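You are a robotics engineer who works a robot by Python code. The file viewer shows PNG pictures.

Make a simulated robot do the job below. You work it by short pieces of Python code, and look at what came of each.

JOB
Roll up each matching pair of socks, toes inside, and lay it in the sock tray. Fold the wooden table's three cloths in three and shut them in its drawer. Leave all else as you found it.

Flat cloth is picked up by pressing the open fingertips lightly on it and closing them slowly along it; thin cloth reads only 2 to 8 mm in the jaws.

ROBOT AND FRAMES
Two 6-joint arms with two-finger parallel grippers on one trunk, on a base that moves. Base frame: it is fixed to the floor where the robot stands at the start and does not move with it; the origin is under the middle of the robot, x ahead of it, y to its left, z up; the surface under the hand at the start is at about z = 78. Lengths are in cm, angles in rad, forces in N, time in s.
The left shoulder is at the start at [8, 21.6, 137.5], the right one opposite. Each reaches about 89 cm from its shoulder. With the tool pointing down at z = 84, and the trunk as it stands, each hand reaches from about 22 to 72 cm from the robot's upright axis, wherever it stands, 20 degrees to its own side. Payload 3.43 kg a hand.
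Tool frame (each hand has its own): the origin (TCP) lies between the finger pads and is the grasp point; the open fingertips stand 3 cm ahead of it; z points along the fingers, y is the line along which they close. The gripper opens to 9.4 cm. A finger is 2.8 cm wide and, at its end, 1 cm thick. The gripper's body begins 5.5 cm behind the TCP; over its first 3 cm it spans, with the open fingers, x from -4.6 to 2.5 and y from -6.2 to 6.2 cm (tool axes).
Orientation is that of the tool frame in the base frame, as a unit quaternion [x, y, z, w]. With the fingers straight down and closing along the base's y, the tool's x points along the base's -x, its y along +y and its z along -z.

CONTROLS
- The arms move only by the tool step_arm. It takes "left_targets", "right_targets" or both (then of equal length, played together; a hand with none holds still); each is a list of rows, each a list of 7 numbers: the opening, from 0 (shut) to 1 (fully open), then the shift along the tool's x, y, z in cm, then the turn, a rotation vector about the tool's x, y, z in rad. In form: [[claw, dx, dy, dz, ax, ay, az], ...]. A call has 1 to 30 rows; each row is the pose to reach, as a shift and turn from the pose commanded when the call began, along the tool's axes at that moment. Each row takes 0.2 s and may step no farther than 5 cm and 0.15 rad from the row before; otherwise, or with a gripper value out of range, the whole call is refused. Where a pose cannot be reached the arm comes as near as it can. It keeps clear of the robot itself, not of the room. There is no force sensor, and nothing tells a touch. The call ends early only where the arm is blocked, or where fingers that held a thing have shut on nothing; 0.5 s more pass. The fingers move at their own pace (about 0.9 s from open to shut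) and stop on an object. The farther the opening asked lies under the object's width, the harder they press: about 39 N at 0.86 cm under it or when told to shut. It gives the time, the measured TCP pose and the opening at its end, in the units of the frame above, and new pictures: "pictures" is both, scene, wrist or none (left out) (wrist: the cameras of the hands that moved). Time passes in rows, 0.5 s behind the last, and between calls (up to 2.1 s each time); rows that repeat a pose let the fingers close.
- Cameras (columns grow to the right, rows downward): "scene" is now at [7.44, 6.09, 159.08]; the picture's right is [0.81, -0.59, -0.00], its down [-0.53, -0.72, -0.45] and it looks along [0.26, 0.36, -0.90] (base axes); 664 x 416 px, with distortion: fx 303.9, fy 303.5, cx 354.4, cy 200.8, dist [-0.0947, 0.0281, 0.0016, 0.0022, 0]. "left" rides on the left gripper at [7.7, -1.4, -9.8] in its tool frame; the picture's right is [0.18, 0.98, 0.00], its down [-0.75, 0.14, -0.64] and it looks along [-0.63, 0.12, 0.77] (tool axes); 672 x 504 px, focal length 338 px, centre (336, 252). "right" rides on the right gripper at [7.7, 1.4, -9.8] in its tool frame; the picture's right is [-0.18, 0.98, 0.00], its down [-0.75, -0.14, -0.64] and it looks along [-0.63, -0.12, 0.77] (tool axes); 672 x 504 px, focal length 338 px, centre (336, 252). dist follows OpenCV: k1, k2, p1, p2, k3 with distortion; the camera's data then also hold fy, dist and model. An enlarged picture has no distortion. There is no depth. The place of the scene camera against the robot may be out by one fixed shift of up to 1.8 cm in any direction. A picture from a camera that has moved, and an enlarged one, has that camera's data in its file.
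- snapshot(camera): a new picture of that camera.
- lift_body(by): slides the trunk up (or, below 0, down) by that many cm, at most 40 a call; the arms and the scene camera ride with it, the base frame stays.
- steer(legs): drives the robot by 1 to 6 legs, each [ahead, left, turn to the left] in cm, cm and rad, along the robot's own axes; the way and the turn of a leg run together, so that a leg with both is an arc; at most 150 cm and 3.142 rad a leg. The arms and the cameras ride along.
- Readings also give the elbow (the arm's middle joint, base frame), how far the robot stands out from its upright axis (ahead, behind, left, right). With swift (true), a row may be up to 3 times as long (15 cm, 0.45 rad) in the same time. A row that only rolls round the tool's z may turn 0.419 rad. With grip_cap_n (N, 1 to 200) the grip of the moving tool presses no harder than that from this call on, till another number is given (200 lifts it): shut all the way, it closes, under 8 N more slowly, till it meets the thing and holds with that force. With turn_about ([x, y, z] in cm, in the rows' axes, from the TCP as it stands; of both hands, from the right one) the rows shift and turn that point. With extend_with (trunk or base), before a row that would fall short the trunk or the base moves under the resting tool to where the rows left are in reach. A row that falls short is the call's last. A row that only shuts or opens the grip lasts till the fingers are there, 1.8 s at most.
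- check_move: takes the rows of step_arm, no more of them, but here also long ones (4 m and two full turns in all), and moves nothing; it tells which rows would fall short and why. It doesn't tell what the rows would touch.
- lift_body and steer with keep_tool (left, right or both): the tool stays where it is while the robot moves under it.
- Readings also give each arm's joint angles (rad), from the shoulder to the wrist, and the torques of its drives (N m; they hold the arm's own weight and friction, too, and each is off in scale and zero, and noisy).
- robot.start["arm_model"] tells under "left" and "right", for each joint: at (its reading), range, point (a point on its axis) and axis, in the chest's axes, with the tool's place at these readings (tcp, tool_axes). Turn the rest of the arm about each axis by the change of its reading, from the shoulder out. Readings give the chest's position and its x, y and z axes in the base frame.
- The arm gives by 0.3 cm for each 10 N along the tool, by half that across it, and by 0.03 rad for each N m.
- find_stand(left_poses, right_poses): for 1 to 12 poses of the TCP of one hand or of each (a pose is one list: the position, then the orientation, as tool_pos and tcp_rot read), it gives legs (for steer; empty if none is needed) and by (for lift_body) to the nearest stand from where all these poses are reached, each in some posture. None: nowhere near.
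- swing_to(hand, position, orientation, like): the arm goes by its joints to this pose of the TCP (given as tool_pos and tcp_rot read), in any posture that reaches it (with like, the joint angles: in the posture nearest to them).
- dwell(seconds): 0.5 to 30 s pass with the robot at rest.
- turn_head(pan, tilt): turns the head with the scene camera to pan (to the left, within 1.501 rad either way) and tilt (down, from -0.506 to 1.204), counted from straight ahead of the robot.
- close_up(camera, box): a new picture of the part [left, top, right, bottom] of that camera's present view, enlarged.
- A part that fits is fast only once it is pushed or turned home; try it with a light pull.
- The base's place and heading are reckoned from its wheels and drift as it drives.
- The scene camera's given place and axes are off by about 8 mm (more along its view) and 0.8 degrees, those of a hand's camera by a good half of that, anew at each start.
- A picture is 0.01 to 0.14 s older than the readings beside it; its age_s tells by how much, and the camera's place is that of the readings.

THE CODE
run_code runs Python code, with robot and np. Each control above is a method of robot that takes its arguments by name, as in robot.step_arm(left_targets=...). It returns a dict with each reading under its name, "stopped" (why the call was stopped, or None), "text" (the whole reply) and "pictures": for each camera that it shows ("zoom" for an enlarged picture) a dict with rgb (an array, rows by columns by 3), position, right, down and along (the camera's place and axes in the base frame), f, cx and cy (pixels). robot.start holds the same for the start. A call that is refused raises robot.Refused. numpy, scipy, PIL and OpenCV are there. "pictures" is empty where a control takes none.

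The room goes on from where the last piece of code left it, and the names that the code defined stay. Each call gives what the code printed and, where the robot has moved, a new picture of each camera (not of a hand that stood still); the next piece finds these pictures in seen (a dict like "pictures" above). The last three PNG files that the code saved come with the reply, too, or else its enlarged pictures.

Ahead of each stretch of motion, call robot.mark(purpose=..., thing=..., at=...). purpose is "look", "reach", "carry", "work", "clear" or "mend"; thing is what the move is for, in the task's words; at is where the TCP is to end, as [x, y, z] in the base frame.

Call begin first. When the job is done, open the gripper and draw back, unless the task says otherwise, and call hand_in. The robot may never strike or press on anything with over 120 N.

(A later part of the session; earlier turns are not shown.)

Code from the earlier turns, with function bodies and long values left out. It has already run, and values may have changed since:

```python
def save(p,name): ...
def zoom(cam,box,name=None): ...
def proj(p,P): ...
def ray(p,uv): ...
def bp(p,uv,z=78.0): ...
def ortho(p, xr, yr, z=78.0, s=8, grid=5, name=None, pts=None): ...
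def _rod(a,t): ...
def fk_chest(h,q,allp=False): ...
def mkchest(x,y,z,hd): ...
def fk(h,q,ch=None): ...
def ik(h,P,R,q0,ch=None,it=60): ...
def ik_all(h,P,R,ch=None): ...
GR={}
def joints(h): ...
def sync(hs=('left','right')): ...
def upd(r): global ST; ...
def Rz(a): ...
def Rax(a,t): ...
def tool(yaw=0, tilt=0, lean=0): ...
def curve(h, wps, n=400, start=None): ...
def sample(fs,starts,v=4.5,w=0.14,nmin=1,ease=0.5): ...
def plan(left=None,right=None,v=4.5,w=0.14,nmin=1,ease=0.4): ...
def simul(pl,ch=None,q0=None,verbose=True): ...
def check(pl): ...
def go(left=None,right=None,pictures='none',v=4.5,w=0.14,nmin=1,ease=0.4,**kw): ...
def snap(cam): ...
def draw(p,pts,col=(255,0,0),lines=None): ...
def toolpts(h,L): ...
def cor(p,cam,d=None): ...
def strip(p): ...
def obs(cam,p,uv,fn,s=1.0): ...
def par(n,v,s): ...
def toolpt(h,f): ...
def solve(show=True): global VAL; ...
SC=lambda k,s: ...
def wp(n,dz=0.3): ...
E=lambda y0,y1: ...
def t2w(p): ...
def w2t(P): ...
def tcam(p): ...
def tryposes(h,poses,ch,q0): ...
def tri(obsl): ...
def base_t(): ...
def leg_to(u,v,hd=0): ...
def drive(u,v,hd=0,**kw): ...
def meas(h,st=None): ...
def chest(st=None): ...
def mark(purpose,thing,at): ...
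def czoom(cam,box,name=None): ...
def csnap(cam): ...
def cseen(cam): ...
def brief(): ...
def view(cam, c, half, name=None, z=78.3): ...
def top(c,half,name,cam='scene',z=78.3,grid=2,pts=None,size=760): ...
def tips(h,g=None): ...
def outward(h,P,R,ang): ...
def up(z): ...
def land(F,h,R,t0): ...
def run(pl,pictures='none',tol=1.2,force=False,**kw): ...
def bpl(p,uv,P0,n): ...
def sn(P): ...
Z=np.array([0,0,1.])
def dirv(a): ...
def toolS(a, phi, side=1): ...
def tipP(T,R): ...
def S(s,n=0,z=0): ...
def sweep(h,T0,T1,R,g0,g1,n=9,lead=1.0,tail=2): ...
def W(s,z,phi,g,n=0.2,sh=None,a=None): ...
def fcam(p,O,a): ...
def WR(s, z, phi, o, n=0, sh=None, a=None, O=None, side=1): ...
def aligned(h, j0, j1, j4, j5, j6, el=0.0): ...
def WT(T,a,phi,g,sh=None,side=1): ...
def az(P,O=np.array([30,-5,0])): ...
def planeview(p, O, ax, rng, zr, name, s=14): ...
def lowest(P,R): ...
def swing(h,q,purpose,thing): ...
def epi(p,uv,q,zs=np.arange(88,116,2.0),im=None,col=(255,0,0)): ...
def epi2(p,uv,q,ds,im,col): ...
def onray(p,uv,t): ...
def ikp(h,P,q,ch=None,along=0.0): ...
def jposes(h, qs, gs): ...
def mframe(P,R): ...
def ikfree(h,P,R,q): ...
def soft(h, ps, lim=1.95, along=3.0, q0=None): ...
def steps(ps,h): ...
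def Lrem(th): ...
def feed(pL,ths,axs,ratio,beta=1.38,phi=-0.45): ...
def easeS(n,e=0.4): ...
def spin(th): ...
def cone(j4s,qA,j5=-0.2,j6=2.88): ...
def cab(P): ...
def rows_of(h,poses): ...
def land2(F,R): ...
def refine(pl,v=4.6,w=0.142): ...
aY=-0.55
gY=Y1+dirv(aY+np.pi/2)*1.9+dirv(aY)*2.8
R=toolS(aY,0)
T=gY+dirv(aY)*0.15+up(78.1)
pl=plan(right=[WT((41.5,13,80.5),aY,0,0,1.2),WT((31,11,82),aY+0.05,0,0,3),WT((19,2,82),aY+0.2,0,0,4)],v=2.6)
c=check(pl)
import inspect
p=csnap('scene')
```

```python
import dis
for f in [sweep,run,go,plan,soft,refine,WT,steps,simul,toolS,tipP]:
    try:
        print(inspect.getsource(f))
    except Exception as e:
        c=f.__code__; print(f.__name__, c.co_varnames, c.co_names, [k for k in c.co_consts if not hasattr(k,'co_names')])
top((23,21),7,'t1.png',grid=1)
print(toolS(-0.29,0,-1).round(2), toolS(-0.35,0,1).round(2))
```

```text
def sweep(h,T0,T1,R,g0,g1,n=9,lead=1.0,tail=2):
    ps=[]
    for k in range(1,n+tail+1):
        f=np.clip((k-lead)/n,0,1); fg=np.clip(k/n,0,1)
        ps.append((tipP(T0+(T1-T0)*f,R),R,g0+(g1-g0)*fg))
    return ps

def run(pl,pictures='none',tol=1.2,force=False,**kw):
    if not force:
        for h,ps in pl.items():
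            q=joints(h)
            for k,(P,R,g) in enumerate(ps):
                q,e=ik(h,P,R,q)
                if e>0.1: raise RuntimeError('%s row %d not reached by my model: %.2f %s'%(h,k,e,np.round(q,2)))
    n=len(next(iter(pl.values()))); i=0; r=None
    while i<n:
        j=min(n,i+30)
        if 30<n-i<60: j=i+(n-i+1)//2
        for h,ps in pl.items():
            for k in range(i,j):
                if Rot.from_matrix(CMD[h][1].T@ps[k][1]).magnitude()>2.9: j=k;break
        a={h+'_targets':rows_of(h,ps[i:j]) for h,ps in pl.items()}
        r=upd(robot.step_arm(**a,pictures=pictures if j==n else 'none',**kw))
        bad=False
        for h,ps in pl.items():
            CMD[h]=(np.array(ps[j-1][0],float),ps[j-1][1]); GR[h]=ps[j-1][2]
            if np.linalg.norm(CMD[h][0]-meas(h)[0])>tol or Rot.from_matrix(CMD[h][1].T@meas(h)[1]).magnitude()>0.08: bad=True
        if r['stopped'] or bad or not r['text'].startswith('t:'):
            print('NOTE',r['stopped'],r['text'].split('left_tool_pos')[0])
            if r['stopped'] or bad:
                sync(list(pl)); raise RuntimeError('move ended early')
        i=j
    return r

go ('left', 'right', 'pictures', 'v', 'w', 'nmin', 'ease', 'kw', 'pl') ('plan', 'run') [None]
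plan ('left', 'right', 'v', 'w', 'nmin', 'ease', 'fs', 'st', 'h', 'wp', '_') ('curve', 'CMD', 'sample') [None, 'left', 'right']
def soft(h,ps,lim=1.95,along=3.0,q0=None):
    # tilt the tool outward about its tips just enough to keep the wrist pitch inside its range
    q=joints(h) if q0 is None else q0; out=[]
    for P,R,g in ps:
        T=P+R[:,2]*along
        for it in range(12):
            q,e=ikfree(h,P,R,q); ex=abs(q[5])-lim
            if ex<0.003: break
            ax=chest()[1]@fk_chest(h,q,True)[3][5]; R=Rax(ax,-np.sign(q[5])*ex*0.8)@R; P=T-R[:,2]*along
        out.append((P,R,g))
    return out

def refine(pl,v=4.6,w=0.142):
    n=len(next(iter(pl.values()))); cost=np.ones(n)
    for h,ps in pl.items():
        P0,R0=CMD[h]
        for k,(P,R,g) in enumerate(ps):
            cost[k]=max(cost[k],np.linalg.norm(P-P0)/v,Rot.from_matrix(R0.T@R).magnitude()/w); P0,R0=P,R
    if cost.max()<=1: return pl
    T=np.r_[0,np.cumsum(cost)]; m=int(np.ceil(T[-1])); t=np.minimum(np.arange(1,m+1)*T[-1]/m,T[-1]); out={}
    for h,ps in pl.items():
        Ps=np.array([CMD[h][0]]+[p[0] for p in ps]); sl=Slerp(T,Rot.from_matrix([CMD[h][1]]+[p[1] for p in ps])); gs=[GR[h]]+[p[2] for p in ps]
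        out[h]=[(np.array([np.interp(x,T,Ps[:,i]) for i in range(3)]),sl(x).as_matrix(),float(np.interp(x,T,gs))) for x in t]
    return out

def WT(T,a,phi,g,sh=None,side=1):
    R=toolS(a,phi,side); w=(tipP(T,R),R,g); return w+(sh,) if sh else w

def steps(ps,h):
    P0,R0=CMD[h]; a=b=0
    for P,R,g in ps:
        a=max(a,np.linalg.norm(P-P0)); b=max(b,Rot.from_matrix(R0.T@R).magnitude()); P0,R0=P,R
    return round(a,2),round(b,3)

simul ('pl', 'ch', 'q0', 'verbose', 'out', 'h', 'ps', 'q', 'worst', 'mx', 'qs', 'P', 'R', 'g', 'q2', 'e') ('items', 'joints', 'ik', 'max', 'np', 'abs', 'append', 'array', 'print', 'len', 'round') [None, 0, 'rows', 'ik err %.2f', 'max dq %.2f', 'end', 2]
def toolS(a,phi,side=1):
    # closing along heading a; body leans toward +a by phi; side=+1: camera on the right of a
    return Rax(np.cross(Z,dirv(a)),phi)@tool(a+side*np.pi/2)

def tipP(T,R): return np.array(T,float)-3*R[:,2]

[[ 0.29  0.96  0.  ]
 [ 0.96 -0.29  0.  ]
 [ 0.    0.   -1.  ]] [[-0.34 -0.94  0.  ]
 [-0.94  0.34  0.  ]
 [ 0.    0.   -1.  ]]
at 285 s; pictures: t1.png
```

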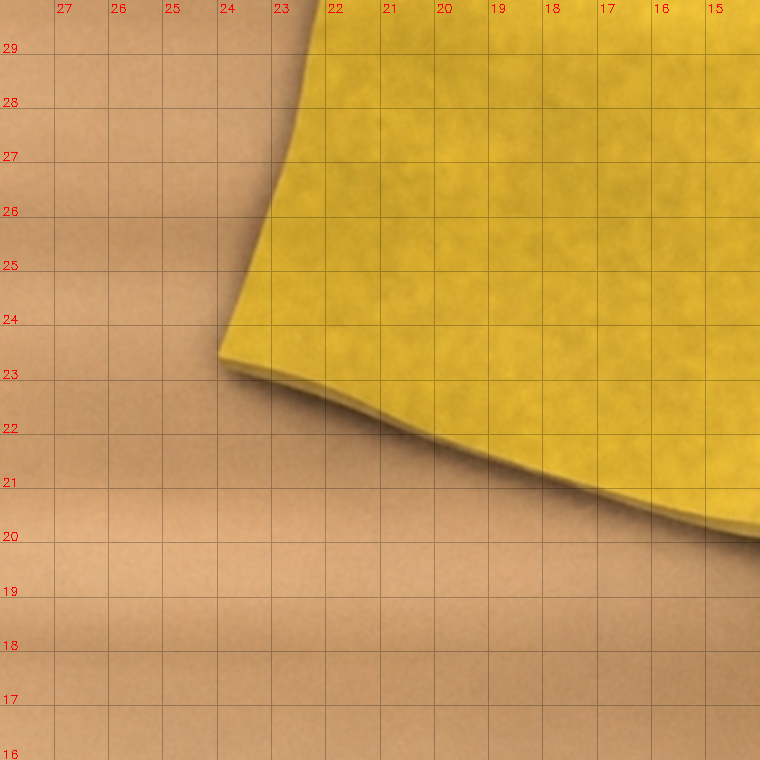

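```python
a=-0.31; d=dirv(a); r_=dirv(a-np.pi/2)
T=np.array([23.4,24.0,78.1])+1.9*r_+2.5*d
R=toolS(a,0,-1); g=4.2/9.4
pl=plan(left=[WT(T+up(3.2)+np.array([0.3,1.5,0]),a,0,g,side=-1),WT(T+up(0.9),a,0,g,side=-1),WT(T,a,0,g,side=-1)],v=3.5)
simul(pl); print(steps(pl['left'],'left'), [np.round(p[0],1) for p in pl['left']], [round(p[2],2) for p in pl['left']])
print('every row' in check(pl)['text'])
```

```text
left rows 7 ik err 0.00 max dq 0.09 end [-0.43  0.11  0.    1.66  0.   -1.77 -1.45]
(np.float64(3.36), 0.103) [array([27.6, 35.3, 87.9]), array([27.1, 32.1, 87.6]), array([26.5, 28.9, 86.9]), array([26. , 25.9, 85.9]), array([25.6, 23.5, 84.7]), array([25.2, 21.6, 82.7]), array([25.2, 21.4, 81.1])] [0.19, 0.24, 0.3, 0.37, 0.43, 0.45, 0.45]
every row is in reach
True
at 285 s; pictures: scene
```

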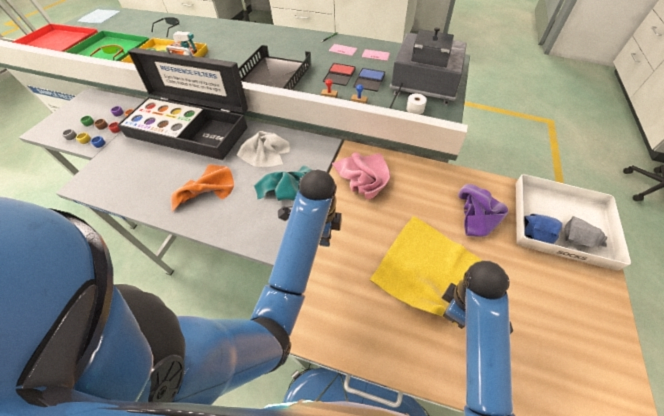

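```python
def early(ps,g,n=3,h=None):
    g0=GR[h]; return [(P,R,g0+(g-g0)*min(1,(k+1)/n)) for k,(P,R,_) in enumerate(ps)]
pl=plan(left=[WT(T+up(3.2)+np.array([0.3,1.5,0]),a,0,g,side=-1),WT(T+up(1.0),a,0,g,side=-1),WT(T+up(0.3),a,0,g,side=-1)],v=3.4)
ps=early(pl['left'],g,3,'left')+[WT(T,a,0,g,side=-1)]
mark('reach','yellow cloth, near-left corner',tipP(T,R))
run({'left':ps}); brief()
print(tips('left'))
czoom('left',[168,126,504,378],'l.png')
```

```text
t 287.1 stopped None base [-19.14  16.61  -0.  ] chestz 134.63
  left [25.24 21.42 81.33] open 4.25 q [-0.435, 0.113, 0.0, 1.66, -0.007, -1.77, -1.436] cmd-meas [-0.04  0.   -0.23] tq [0.22, 8.09, 0.36, 4.41, 0.23, 0.19, -0.09]
  right [18.89  2.07 85.03] open 0.4 q [-0.236, -0.115, 0.0, 2.032, 0.002, -1.916, -0.991] cmd-meas [ 0.01 -0.1   0.  ] tq [-0.58, 3.58, -0.26, 8.65, 0.05, -0.1, -0.1]
[array([22.81415306, 20.73601885, 78.31033653]), array([21.85996527, 21.03517806, 78.30491212]), array([26.86945117, 19.46459218, 78.33339025]), array([27.82363896, 19.16543296, 78.33881466]), array([23.65171148, 23.40776449, 78.32680176]), array([22.69752369, 23.70692371, 78.32137735]), array([27.70700959, 22.13633782, 78.34985549]), array([28.66119738, 21.83717861, 78.3552799 ])]
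at 287 s; pictures: scene, left, l.png
```

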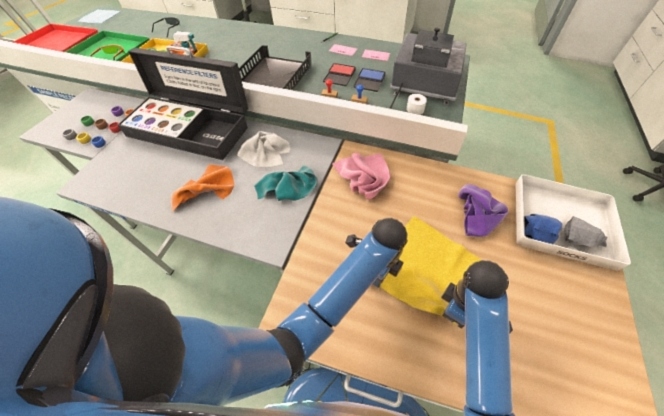

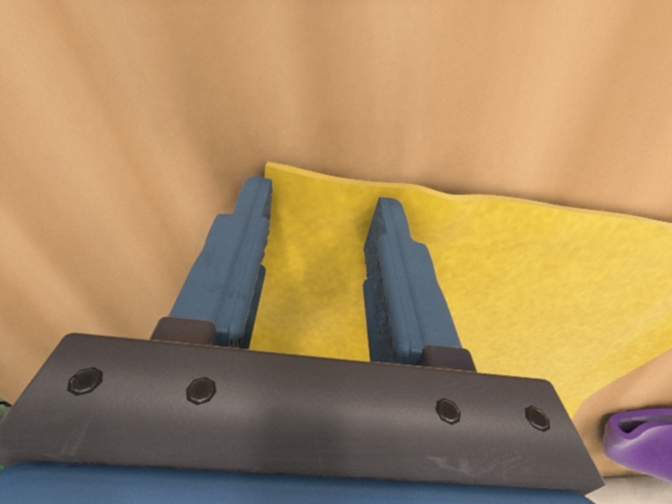

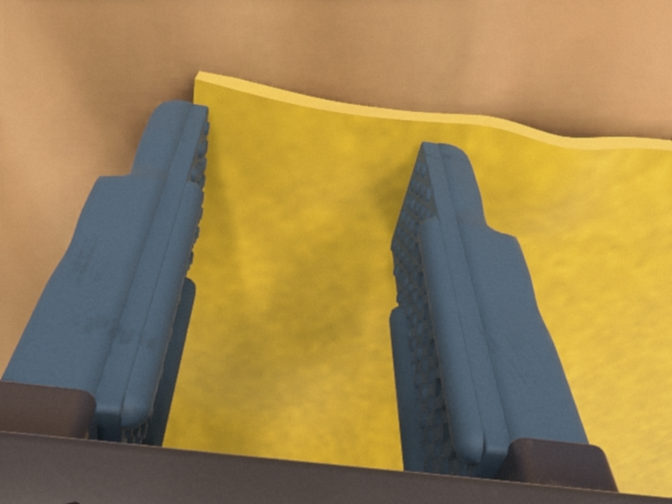

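```python
mark('reach','yellow cloth, near-left corner',tipP(T+d*0.9,R))
ps=sweep('left',T,T+d*0.9,R,g,0,n=5,lead=0,tail=0)+[(tipP(T+d*0.9+up(0.15),R),R,0),(tipP(T+d*0.9+up(0.3),R),R,0)]
run({'left':ps}); brief()
czoom('left',[168,126,504,378],'l.png')
```

```text
t 288.7 stopped None base [-19.14  16.6   -0.  ] chestz 134.6
  left [26.09 21.11 81.4 ] open 0.58 q [-0.431, 0.14, 0.0, 1.632, -0.003, -1.772, -1.443] cmd-meas [-0.03  0.05 -0.  ] tq [-0.32, 10.28, 0.38, 6.11, -0.08, 0.13, -0.03]
  right [18.93  2.04 84.99] open 0.4 q [-0.236, -0.115, 0.0, 2.033, 0.002, -1.918, -0.991] cmd-meas [-0.04 -0.07  0.04] tq [-0.31, 3.81, -0.23, 9.25, 0.05, -0.26, -0.1]
at 289 s; pictures: scene, left, l.png
```

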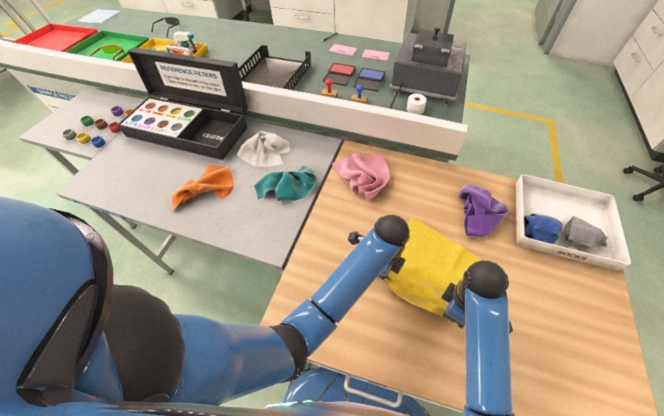

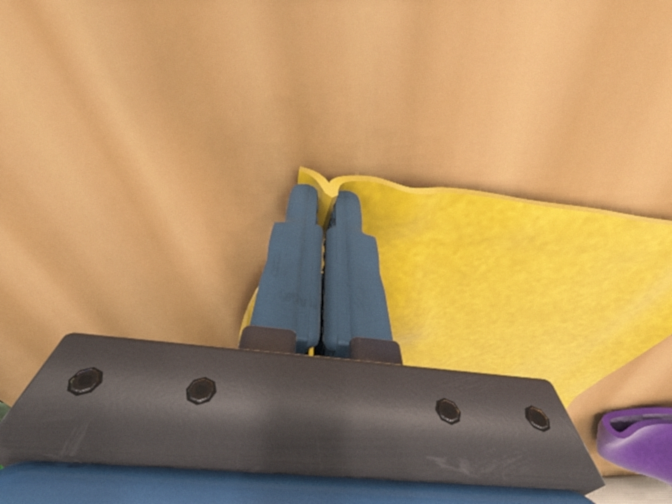

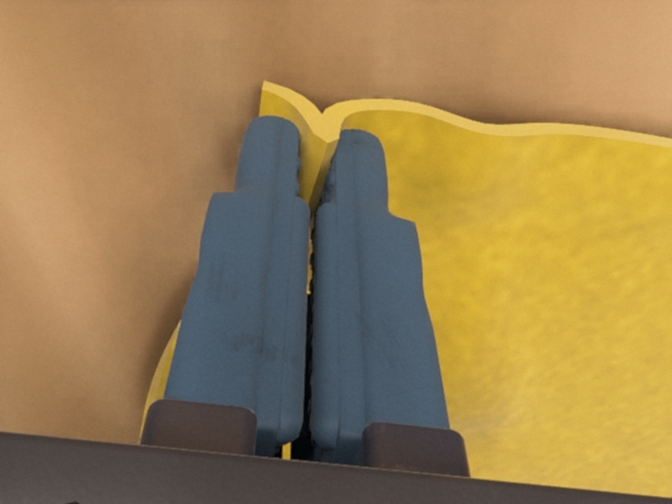

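```python
def pair(mid,z,a,sep,phi=0.0,g=0,sh=None):
    m=np.array([mid[0],mid[1],z],float); l=dirv(a+np.pi/2)
    return WT(m+l*sep/2,a,phi,g,sh,side=-1), WT(m-l*sep/2,a,phi,g,sh,side=1)
def plan2(ws,v=3.0,w=0.12,lim=1.95,**kw):
    pl=plan(left=[x[0] for x in ws],right=[x[1] for x in ws],v=v,w=w,**kw)
    pl={h:soft(h,ps,lim) for h,ps in pl.items()}
    return refine(pl)
def tipm(h):
    P,R=meas(h)[:2]; return P+3*R[:,2]
def showpl(pl):
    simul(pl)
    n=len(next(iter(pl.values())))
    for k in range(n):
        s=''
        for h in pl:
            P,R,g=pl[h][k]; s+=' %s T%s ax%s g%.1f |'%(h[0],np.round(P+3*R[:,2],1),np.round(R[:2,2],2),g*9.4)
        if len(pl)==2: s+=' sep %.1f'%np.linalg.norm((pl['left'][k][0]+3*pl['left'][k][1][:,2])-(pl['right'][k][0]+3*pl['right'][k][1][:,2]))
        print(k,s)
    print(check(pl)['text'][:300])
pl=plan2([pair((19.5,12.3),81.5,-0.2,20.8),pair((13.5,13.2),82.5,0.03,20.9),pair((5.8,13.2),84.3,0,20.9)],v=2.6)
showpl(pl)
```

```text
left rows 11 ik err 0.00 max dq 0.09 end [-0.72 -0.35  0.    2.31  0.   -1.95 -0.85]
right rows 11 ik err 0.01 max dq 0.05 end [-0.44 -0.46  0.    2.38  0.   -1.92 -1.14]
0  l T[25.  21.5 79.4] ax[0. 0.] g0.0 | r T[18.6  2.  81.8] ax[-0.  0.] g0.0 | sep 20.7
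1  l T[23.7 22.  80.5] ax[0. 0.] g0.0 | r T[18.1  2.  81.6] ax[-0.  0.] g0.0 | sep 20.7
2  l T[22.  22.4 81.4] ax[0. 0.] g0.0 | r T[17.5  2.1 81.5] ax[-0.  0.] g0.0 | sep 20.8
3  l T[20.  22.8 81.8] ax[0. 0.] g0.0 | r T[16.7  2.3 81.6] ax[0. 0.] g0.0 | sep 20.8
4  l T[17.7 23.2 82. ] ax[0. 0.] g0.0 | r T[15.7  2.5 81.9] ax[0. 0.] g0.0 | sep 20.8
5  l T[15.3 23.5 82.2] ax[0. 0.] g0.0 | r T[14.5  2.7 82.3] ax[0. 0.] g0.0 | sep 20.8
6  l T[12.9 23.6 82.5] ax[0. 0.] g0.0 | r T[13.   2.8 82.7] ax[ 0. -0.] g0.0 | sep 20.9
7  l T[10.8 23.6 83. ] ax[0. 0.] g0.0 | r T[11.2  2.8 83.1] ax[ 0. -0.] g0.0 | sep 20.9
8  l T[ 8.8 23.6 83.4] ax[0. 0.] g0.0 | r T[ 9.3  2.8 83.5] ax[ 0. -0.] g0.0 | sep 20.9
9  l T[ 7.1 23.6 83.9] ax[0. 0.] g0.0 | r T[ 7.4  2.8 84. ] ax[ 0. -0.] g0.0 | sep 20.9
10  l T[ 5.8 23.6 84.3] ax[ 0. -0.] g0.0 | r T[ 5.8  2.8 84.3] ax[ 0. -0.] g0.0 | sep 20.9
every row is in reach
every row is in reach
at 289 s; pictures: scene
```

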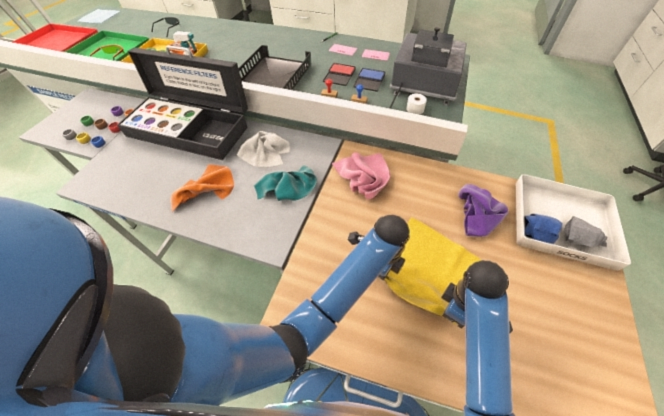

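```python
mark('work','yellow cloth: spread it square',(5.8,23.6,87.3))
run(pl); brief()
top((17,13),20,'t1.png')
```

```text
t 291.6 stopped None base [-19.14  16.61  -0.  ] chestz 134.61
  left [ 5.84 23.51 87.25] open 0.54 q [-0.728, -0.344, 0.0, 2.3, -0.009, -1.958, -0.834] cmd-meas [-0.05  0.15  0.05] tq [0.68, 2.8, 0.41, 6.15, 0.03, -0.1, -0.07]
  right [ 5.82  2.74 87.21] open 0.4 q [-0.442, -0.461, 0.0, 2.375, -0.002, -1.911, -1.143] cmd-meas [-0.02  0.01  0.09] tq [0.23, -0.03, 0.01, 8.48, 0.16, -0.28, -0.13]
at 292 s; pictures: scene, right, left, t1.png
```

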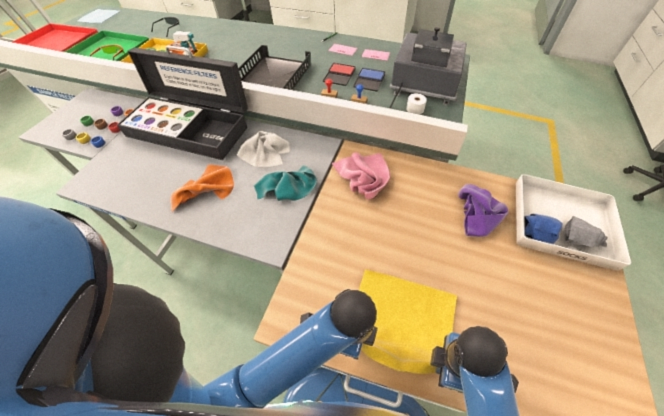

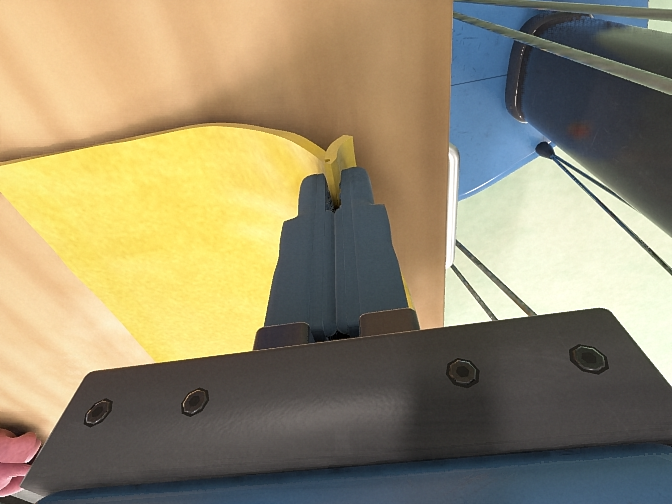

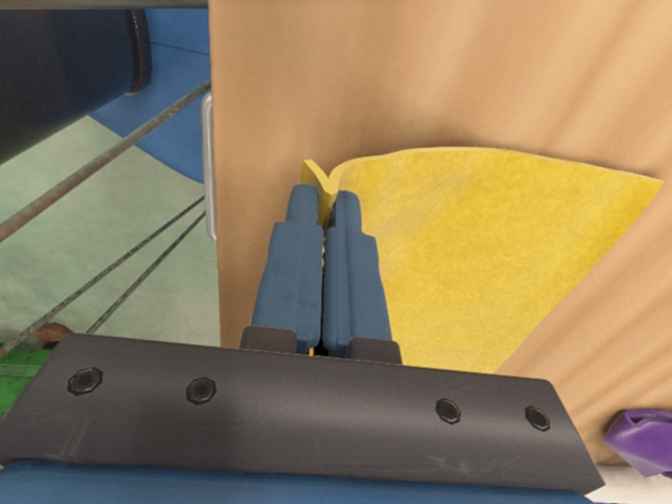

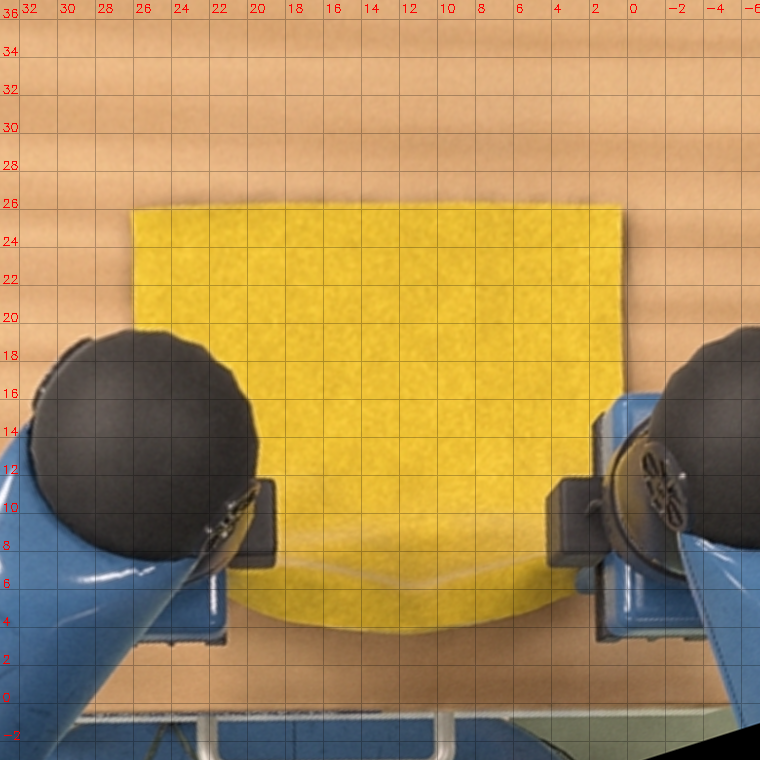

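```python
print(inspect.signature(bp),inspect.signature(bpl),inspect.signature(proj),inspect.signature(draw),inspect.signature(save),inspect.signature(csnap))
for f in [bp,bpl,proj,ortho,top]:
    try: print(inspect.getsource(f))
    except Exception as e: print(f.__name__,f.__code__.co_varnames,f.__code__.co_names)
import cv2
def side(cam,v,ur,zr,name,s=30,u_dir=(1,0),org=None):
    # rectified view of the vertical plane through (0,v) (or org) along u_dir
    p=csnap(cam); org=np.array([0,v,0.]) if org is None else np.array([org[0],org[1],0.])
    us=np.arange(ur[0],ur[1],1/s); zs=np.arange(zr[1],zr[0],-1/s)
    U,Zg=np.meshgrid(us,zs); Pn=org+U[...,None]*np.array([u_dir[0],u_dir[1],0.])+Zg[...,None]*Z
    uv=np.array(proj(p,Pn.reshape(-1,3))).reshape(len(zs),len(us),2).astype(np.float32)
    im=cv2.remap(np.ascontiguousarray(p['rgb']),uv[...,0],uv[...,1],cv2.INTER_CUBIC)
    for u in range(int(np.ceil(ur[0])),int(ur[1])+1):
        x=int((u-ur[0])*s); ov=im.copy(); cv2.line(ov,(x,0),(x,im.shape[0]),(0,0,0),1); im=cv2.addWeighted(ov,0.25,im,0.75,0); cv2.putText(im,str(u),(x+2,12),0,0.38,(255,0,0),1)
    for z in range(int(np.ceil(zr[0])),int(zr[1])+1):
        y=int((zr[1]-z)*s); ov=im.copy(); cv2.line(ov,(0,y),(im.shape[1],y),(0,0,0),1); im=cv2.addWeighted(ov,0.25,im,0.75,0); cv2.putText(im,str(z),(2,y-2),0,0.38,(255,0,0),1)
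    from PIL import Image; Image.fromarray(im).save(name)
try:
    side('left',26.0,(1,28),(76,88),'l.png'); side('right',0.3,(1,28),(76,88),'r.png')
except Exception as e: print(repr(e))
```

```text
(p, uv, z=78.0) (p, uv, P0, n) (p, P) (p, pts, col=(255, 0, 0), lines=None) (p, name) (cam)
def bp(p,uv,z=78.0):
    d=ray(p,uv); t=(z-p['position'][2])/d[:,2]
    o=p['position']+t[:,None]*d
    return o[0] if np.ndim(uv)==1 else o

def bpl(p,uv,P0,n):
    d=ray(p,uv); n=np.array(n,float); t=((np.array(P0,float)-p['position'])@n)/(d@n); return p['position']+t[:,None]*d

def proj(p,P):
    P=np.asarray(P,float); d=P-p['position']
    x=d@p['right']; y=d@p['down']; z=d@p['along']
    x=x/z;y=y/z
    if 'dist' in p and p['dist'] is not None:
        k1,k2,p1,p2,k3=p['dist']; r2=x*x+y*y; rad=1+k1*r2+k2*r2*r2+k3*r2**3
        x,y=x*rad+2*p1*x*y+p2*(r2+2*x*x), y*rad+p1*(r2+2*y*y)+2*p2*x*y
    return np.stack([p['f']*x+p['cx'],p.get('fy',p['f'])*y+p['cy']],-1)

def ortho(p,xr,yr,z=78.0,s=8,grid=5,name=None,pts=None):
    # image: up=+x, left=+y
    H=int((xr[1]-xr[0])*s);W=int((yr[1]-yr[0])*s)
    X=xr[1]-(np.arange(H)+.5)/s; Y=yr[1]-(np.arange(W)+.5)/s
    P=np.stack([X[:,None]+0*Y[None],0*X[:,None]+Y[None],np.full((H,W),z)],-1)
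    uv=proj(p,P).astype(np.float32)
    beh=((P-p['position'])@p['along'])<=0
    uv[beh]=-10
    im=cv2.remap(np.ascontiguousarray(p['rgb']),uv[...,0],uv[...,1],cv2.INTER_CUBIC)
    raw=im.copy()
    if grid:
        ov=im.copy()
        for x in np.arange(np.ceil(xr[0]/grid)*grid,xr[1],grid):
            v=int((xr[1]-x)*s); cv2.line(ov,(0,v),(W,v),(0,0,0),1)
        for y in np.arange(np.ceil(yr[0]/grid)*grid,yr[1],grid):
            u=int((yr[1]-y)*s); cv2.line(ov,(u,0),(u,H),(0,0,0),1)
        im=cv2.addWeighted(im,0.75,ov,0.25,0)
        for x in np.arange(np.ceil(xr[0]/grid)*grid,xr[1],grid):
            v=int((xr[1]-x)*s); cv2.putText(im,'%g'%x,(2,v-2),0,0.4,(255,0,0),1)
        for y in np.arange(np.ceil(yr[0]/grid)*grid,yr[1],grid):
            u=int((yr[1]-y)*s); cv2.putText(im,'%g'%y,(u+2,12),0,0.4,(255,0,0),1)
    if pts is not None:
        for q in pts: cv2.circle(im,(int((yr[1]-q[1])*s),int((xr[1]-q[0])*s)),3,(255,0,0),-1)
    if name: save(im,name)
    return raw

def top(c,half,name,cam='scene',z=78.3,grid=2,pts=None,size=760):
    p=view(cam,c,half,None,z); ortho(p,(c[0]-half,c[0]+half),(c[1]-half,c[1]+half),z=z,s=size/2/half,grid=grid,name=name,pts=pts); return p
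at 292 s; pictures: l.png, r.png
```

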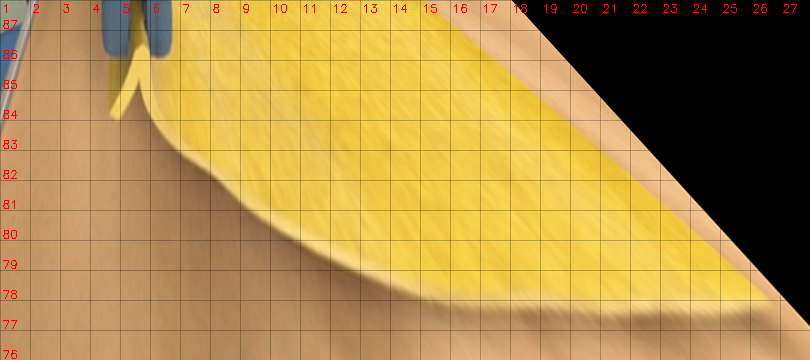

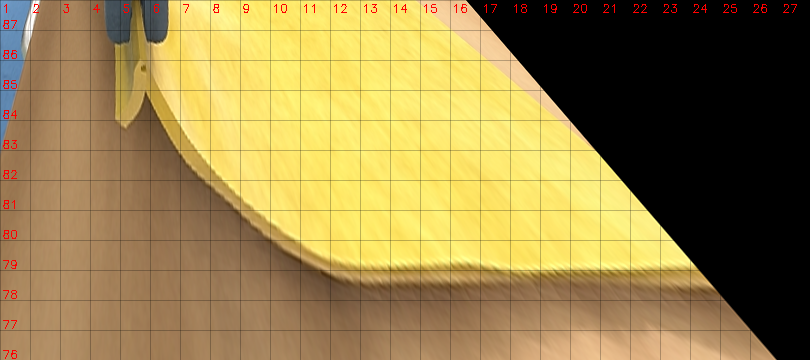

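```python
pl=plan2([pair((8.6,13.15),85.0,0,21.4),pair((11.6,13.15),83.6,0,21.5),pair((12.7,13.15),81.3,0,21.5),pair((12.8,13.15),79.8,0,21.5)],v=1.7)
showpl(pl)
mark('work','yellow cloth: first fold',(12.8,23.9,82.8))
run(pl); brief()
top((17,13),20,'t1.png')
side('left',26.0,(1,28),(76,88),'l.png'); side('right',0.3,(1,28),(76,88),'r.png')
```

```text
left rows 8 ik err 0.00 max dq 0.06 end [-0.54 -0.22  0.    2.06  0.   -1.84 -1.03]
right rows 8 ik err 0.00 max dq 0.05 end [-0.31 -0.29  0.    2.12 -0.   -1.83 -1.27]
0  l T[ 6.7 23.7 84.7] ax[ 0.02 -0.01] g0.0 | r T[ 6.7  2.6 84.7] ax[ 0. -0.] g0.0 | sep 21.1
1  l T[ 7.9 23.8 85. ] ax[ 0.03 -0.02] g0.0 | r T[ 7.9  2.5 85. ] ax[0.01 0.  ] g0.0 | sep 21.3
2  l T[ 9.3 23.9 84.9] ax[ 0.03 -0.02] g0.0 | r T[ 9.3  2.4 84.9] ax[0.02 0.01] g0.0 | sep 21.4
3  l T[10.8 23.9 84.2] ax[ 0.02 -0.01] g0.0 | r T[10.8  2.4 84.2] ax[0.01 0.  ] g0.0 | sep 21.5
4  l T[11.9 23.9 83.3] ax[0. 0.] g0.0 | r T[11.9  2.4 83.3] ax[0. 0.] g0.0 | sep 21.5
5  l T[12.5 23.9 82. ] ax[0. 0.] g0.0 | r T[12.5  2.4 82. ] ax[0. 0.] g0.0 | sep 21.5
6  l T[12.8 23.9 80.8] ax[0. 0.] g0.0 | r T[12.8  2.4 80.8] ax[0. 0.] g0.0 | sep 21.5
7  l T[12.8 23.9 79.8] ax[0. 0.] g0.0 | r T[12.8  2.4 79.8] ax[0. 0.] g0.0 | sep 21.5
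every row is in reach
every row is in reach
t 293.7 stopped None base [-19.13  16.6   -0.  ] chestz 134.61
  left [12.86 23.79 82.71] open 0.54 q [-0.548, -0.211, 0.0, 2.049, -0.007, -1.84, -1.014] cmd-meas [-0.06  0.11  0.09] tq [0.48, 4.56, 0.46, 6.2, -0.07, -0.05, -0.06]
  right [12.83  2.39 82.74] open 0.4 q [-0.311, -0.291, 0.0, 2.117, -0.003, -1.824, -1.267] cmd-meas [-0.03  0.01  0.06] tq [0.16, 1.09, -0.17, 8.67, 0.14, -0.1, -0.12]
at 294 s; pictures: scene, right, left, t1.png, l.png, r.png
```

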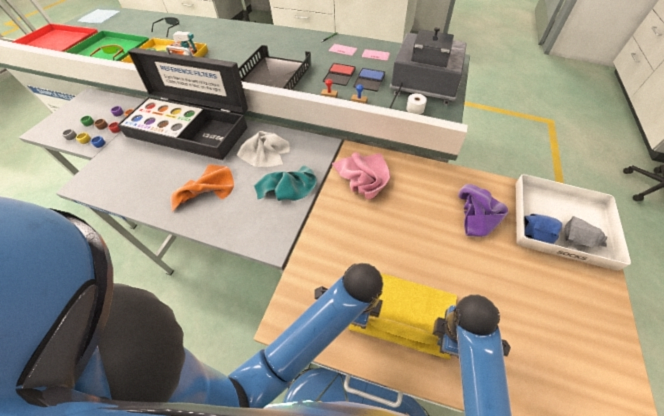

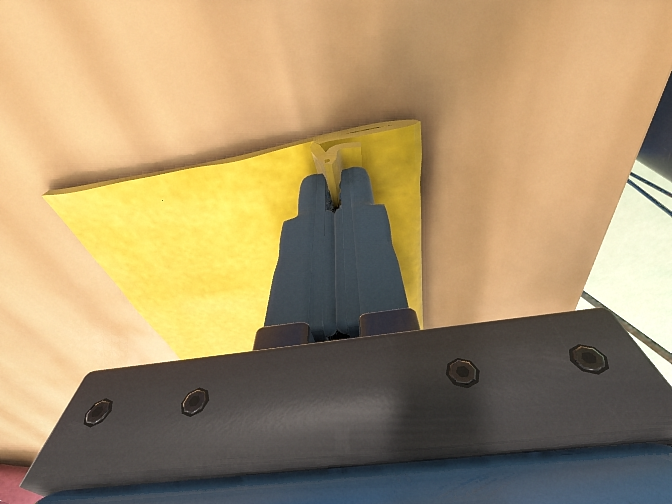

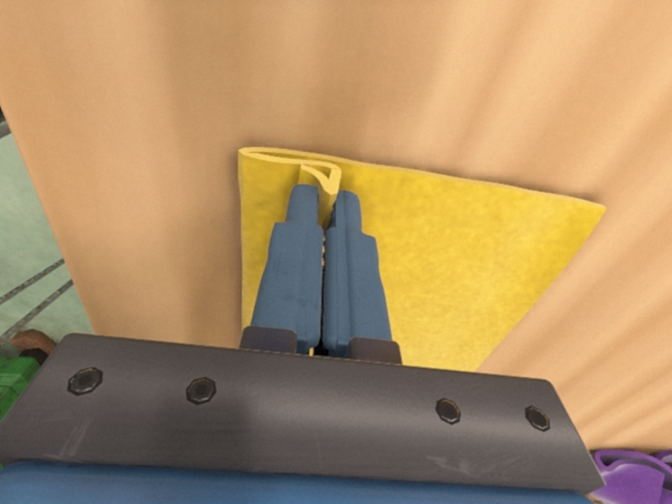

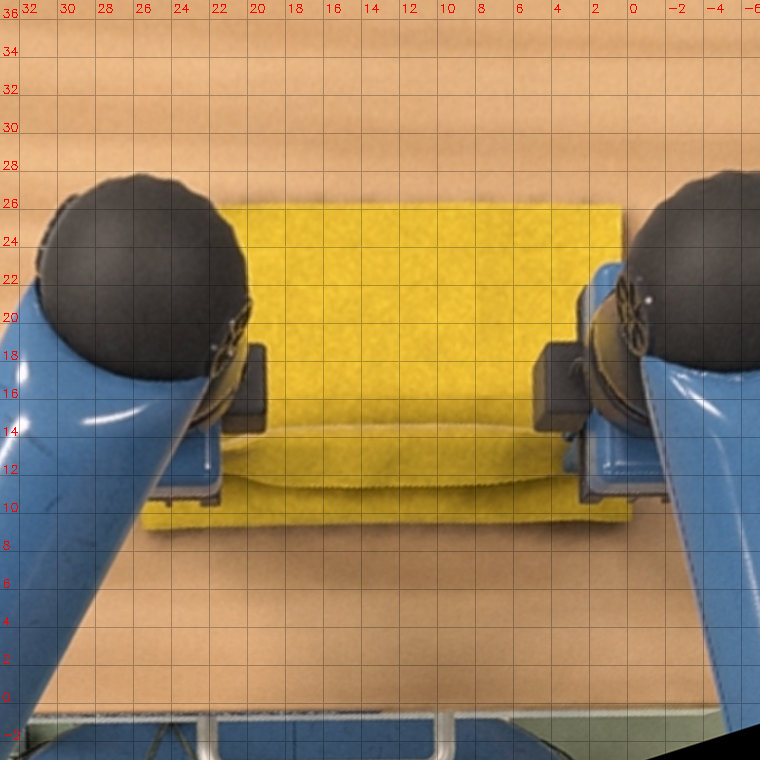

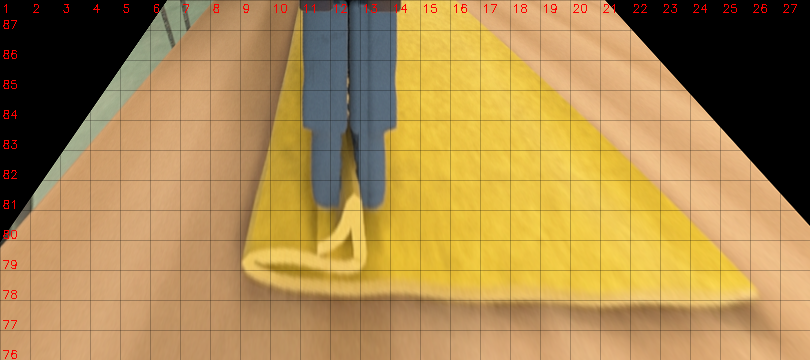

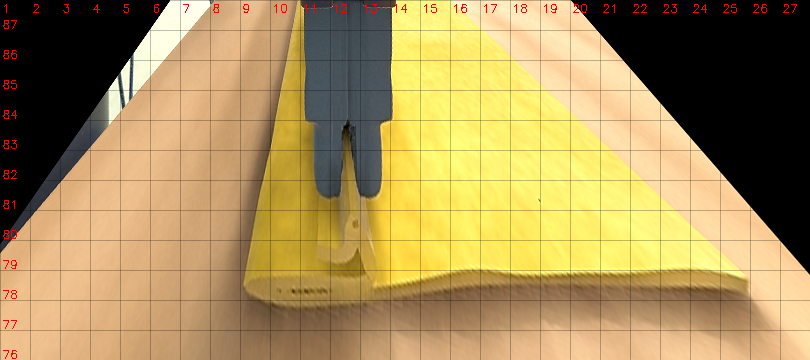

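```python
def rows2(seq):
    # seq: list of (mid(u,v), z, a, sep, phi, g_cm)
    L=[];Rr=[]
    for mid,z,a,sep,phi,gc in seq:
        l,r=pair(mid,z,a,sep,phi,gc/9.4); L.append(l); Rr.append(r)
    return {'left':soft('left',L),'right':soft('right',Rr)}
us=[12.95,13.3,14.0,14.9,15.9,16.9,17.9,18.8]; gs=[1.6,2.8,3.8,4.2,4.2,4.2,4.2,4.2]; zs=[79.8,79.8,79.8,79.8,79.8,79.8,79.9,80.1]
pl=rows2([((u,13.15),z,0,21.5,0,g_) for u,z,g_ in zip(us,zs,gs)])
mark('clear','yellow cloth: let go of the first flap',(18.8,23.9,83.1))
run(pl); brief()
top((17,13),20,'t1.png')
side('left',26.0,(1,28),(76,88),'l.png'); side('right',0.3,(1,28),(76,88),'r.png')
```

```text
t 295.7 stopped None base [-19.13  16.6   -0.  ] chestz 134.61
  left [18.89 23.82 83.  ] open 4.21 q [-0.45, -0.065, 0.0, 1.92, -0.005, -1.857, -1.112] cmd-meas [-0.09  0.08  0.1 ] tq [-0.19, 7.22, 0.43, 6.42, -0.13, 0.09, 0.0]
  right [18.88  2.44 83.07] open 4.18 q [-0.251, -0.126, 0.0, 1.983, -0.002, -1.855, -1.326] cmd-meas [-0.08 -0.04  0.03] tq [-0.62, 3.45, -0.3, 9.33, -0.09, -0.21, 0.03]
at 296 s; pictures: scene, right, left, t1.png, l.png, r.png
```

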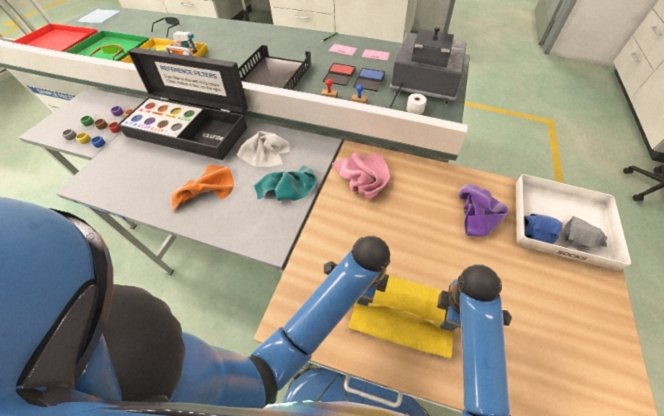

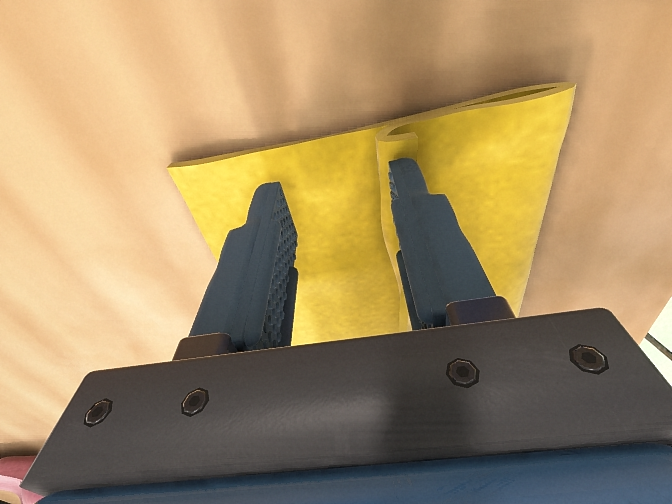

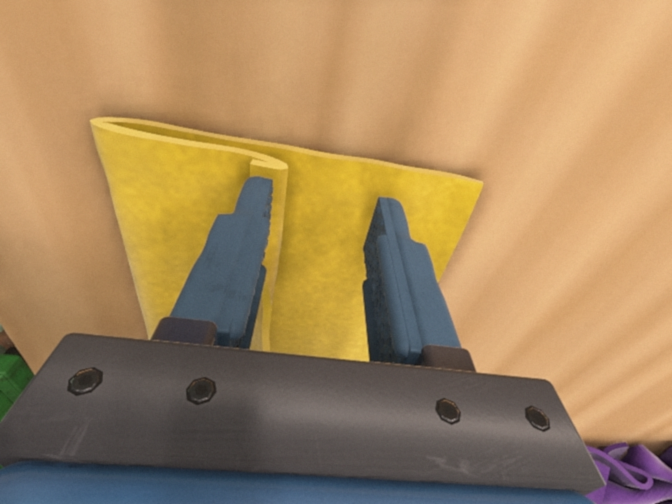

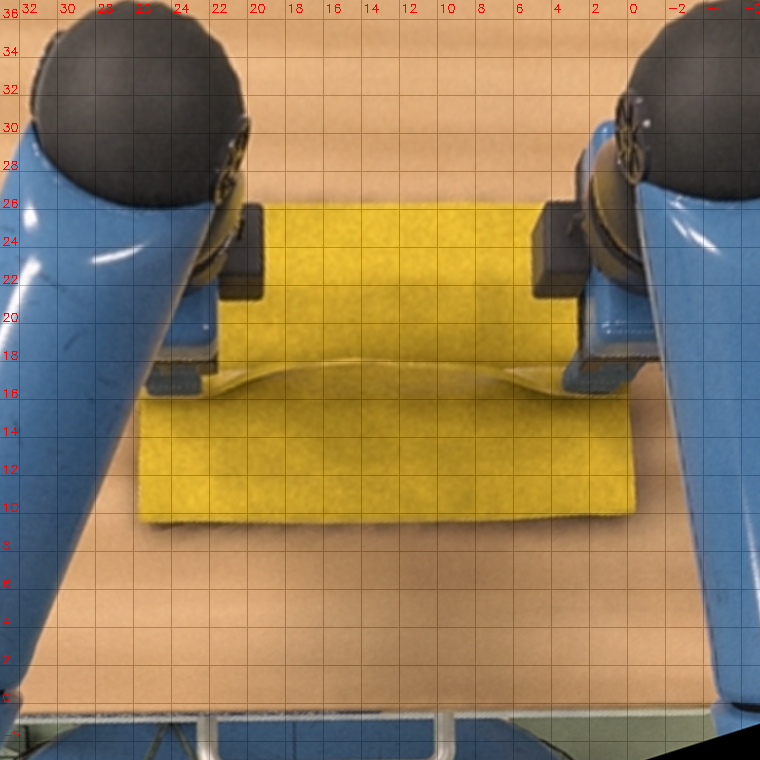

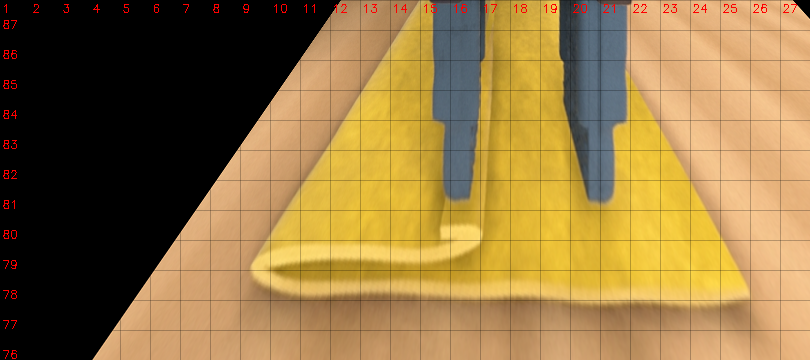

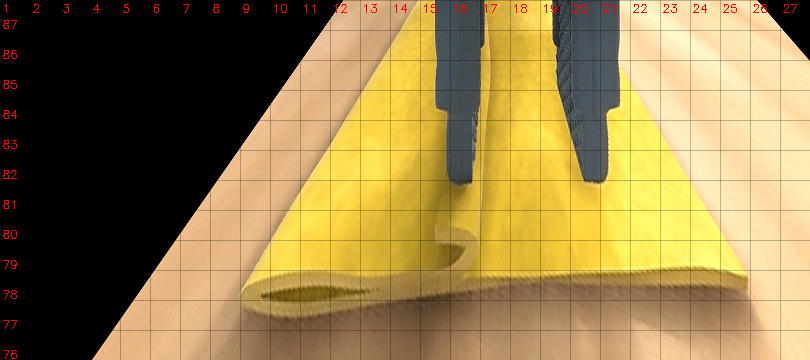

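```python
g=4.2/9.4
pl=plan2([pair((19.9,13.15),81.5,0,21.6,0,g),pair((22.4,13.15),81.4,0,21.8,0,g),pair((23.6,13.15),79.4,0,21.9,0,g),pair((23.6,13.15),78.1,0,21.9,0,g)],v=1.9)
showpl(pl)
mark('reach','yellow cloth, far corners',(23.6,24.1,81.1))
run(pl); brief()
top((17,13),20,'t1.png')
side('left',26.0,(6,33),(76,88),'l.png'); side('right',0.3,(6,33),(76,88),'r.png')
```

```text
left rows 6 ik err 0.00 max dq 0.05 end [-0.38  0.04  0.    1.74 -0.   -1.78 -1.18]
right rows 6 ik err 0.00 max dq 0.05 end [-0.21 -0.01  0.    1.8  -0.   -1.79 -1.36]
0  l T[19.4 23.9 81.2] ax[0. 0.] g4.2 | r T[19.4  2.4 81.2] ax[0. 0.] g4.2 | sep 21.6
1  l T[20.5 24.  81.5] ax[0. 0.] g4.2 | r T[20.5  2.3 81.5] ax[0. 0.] g4.2 | sep 21.6
2  l T[22.2 24.  81.4] ax[0. 0.] g4.2 | r T[22.2  2.3 81.4] ax[0. 0.] g4.2 | sep 21.8
3  l T[23.3 24.1 80.5] ax[0. 0.] g4.2 | r T[23.3  2.2 80.5] ax[0. 0.] g4.2 | sep 21.9
4  l T[23.6 24.1 79.1] ax[0. 0.] g4.2 | r T[23.6  2.2 79.1] ax[0. 0.] g4.2 | sep 21.9
5  l T[23.6 24.1 78.1] ax[0. 0.] g4.2 | r T[23.6  2.2 78.1] ax[0. 0.] g4.2 | sep 21.9
every row is in reach
every row is in reach
t 297.2 stopped None base [-19.13  16.6   -0.  ] chestz 134.65
  left [23.63 24.1  81.35] open 4.21 q [-0.386, 0.045, 0.0, 1.742, -0.005, -1.789, -1.176] cmd-meas [-0.03  0.   -0.25] tq [-0.02, 7.3, 0.42, 4.5, 0.0, -0.06, -0.02]
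  right [23.69  2.29 81.36] open 4.18 q [-0.213, -0.005, 0.0, 1.798, -0.002, -1.792, -1.365] cmd-meas [-0.09 -0.09 -0.26] tq [0.25, 2.68, -0.33, 5.9, 0.03, -0.39, 0.01]
at 297 s; pictures: scene, right, left, t1.png, l.png, r.png
```

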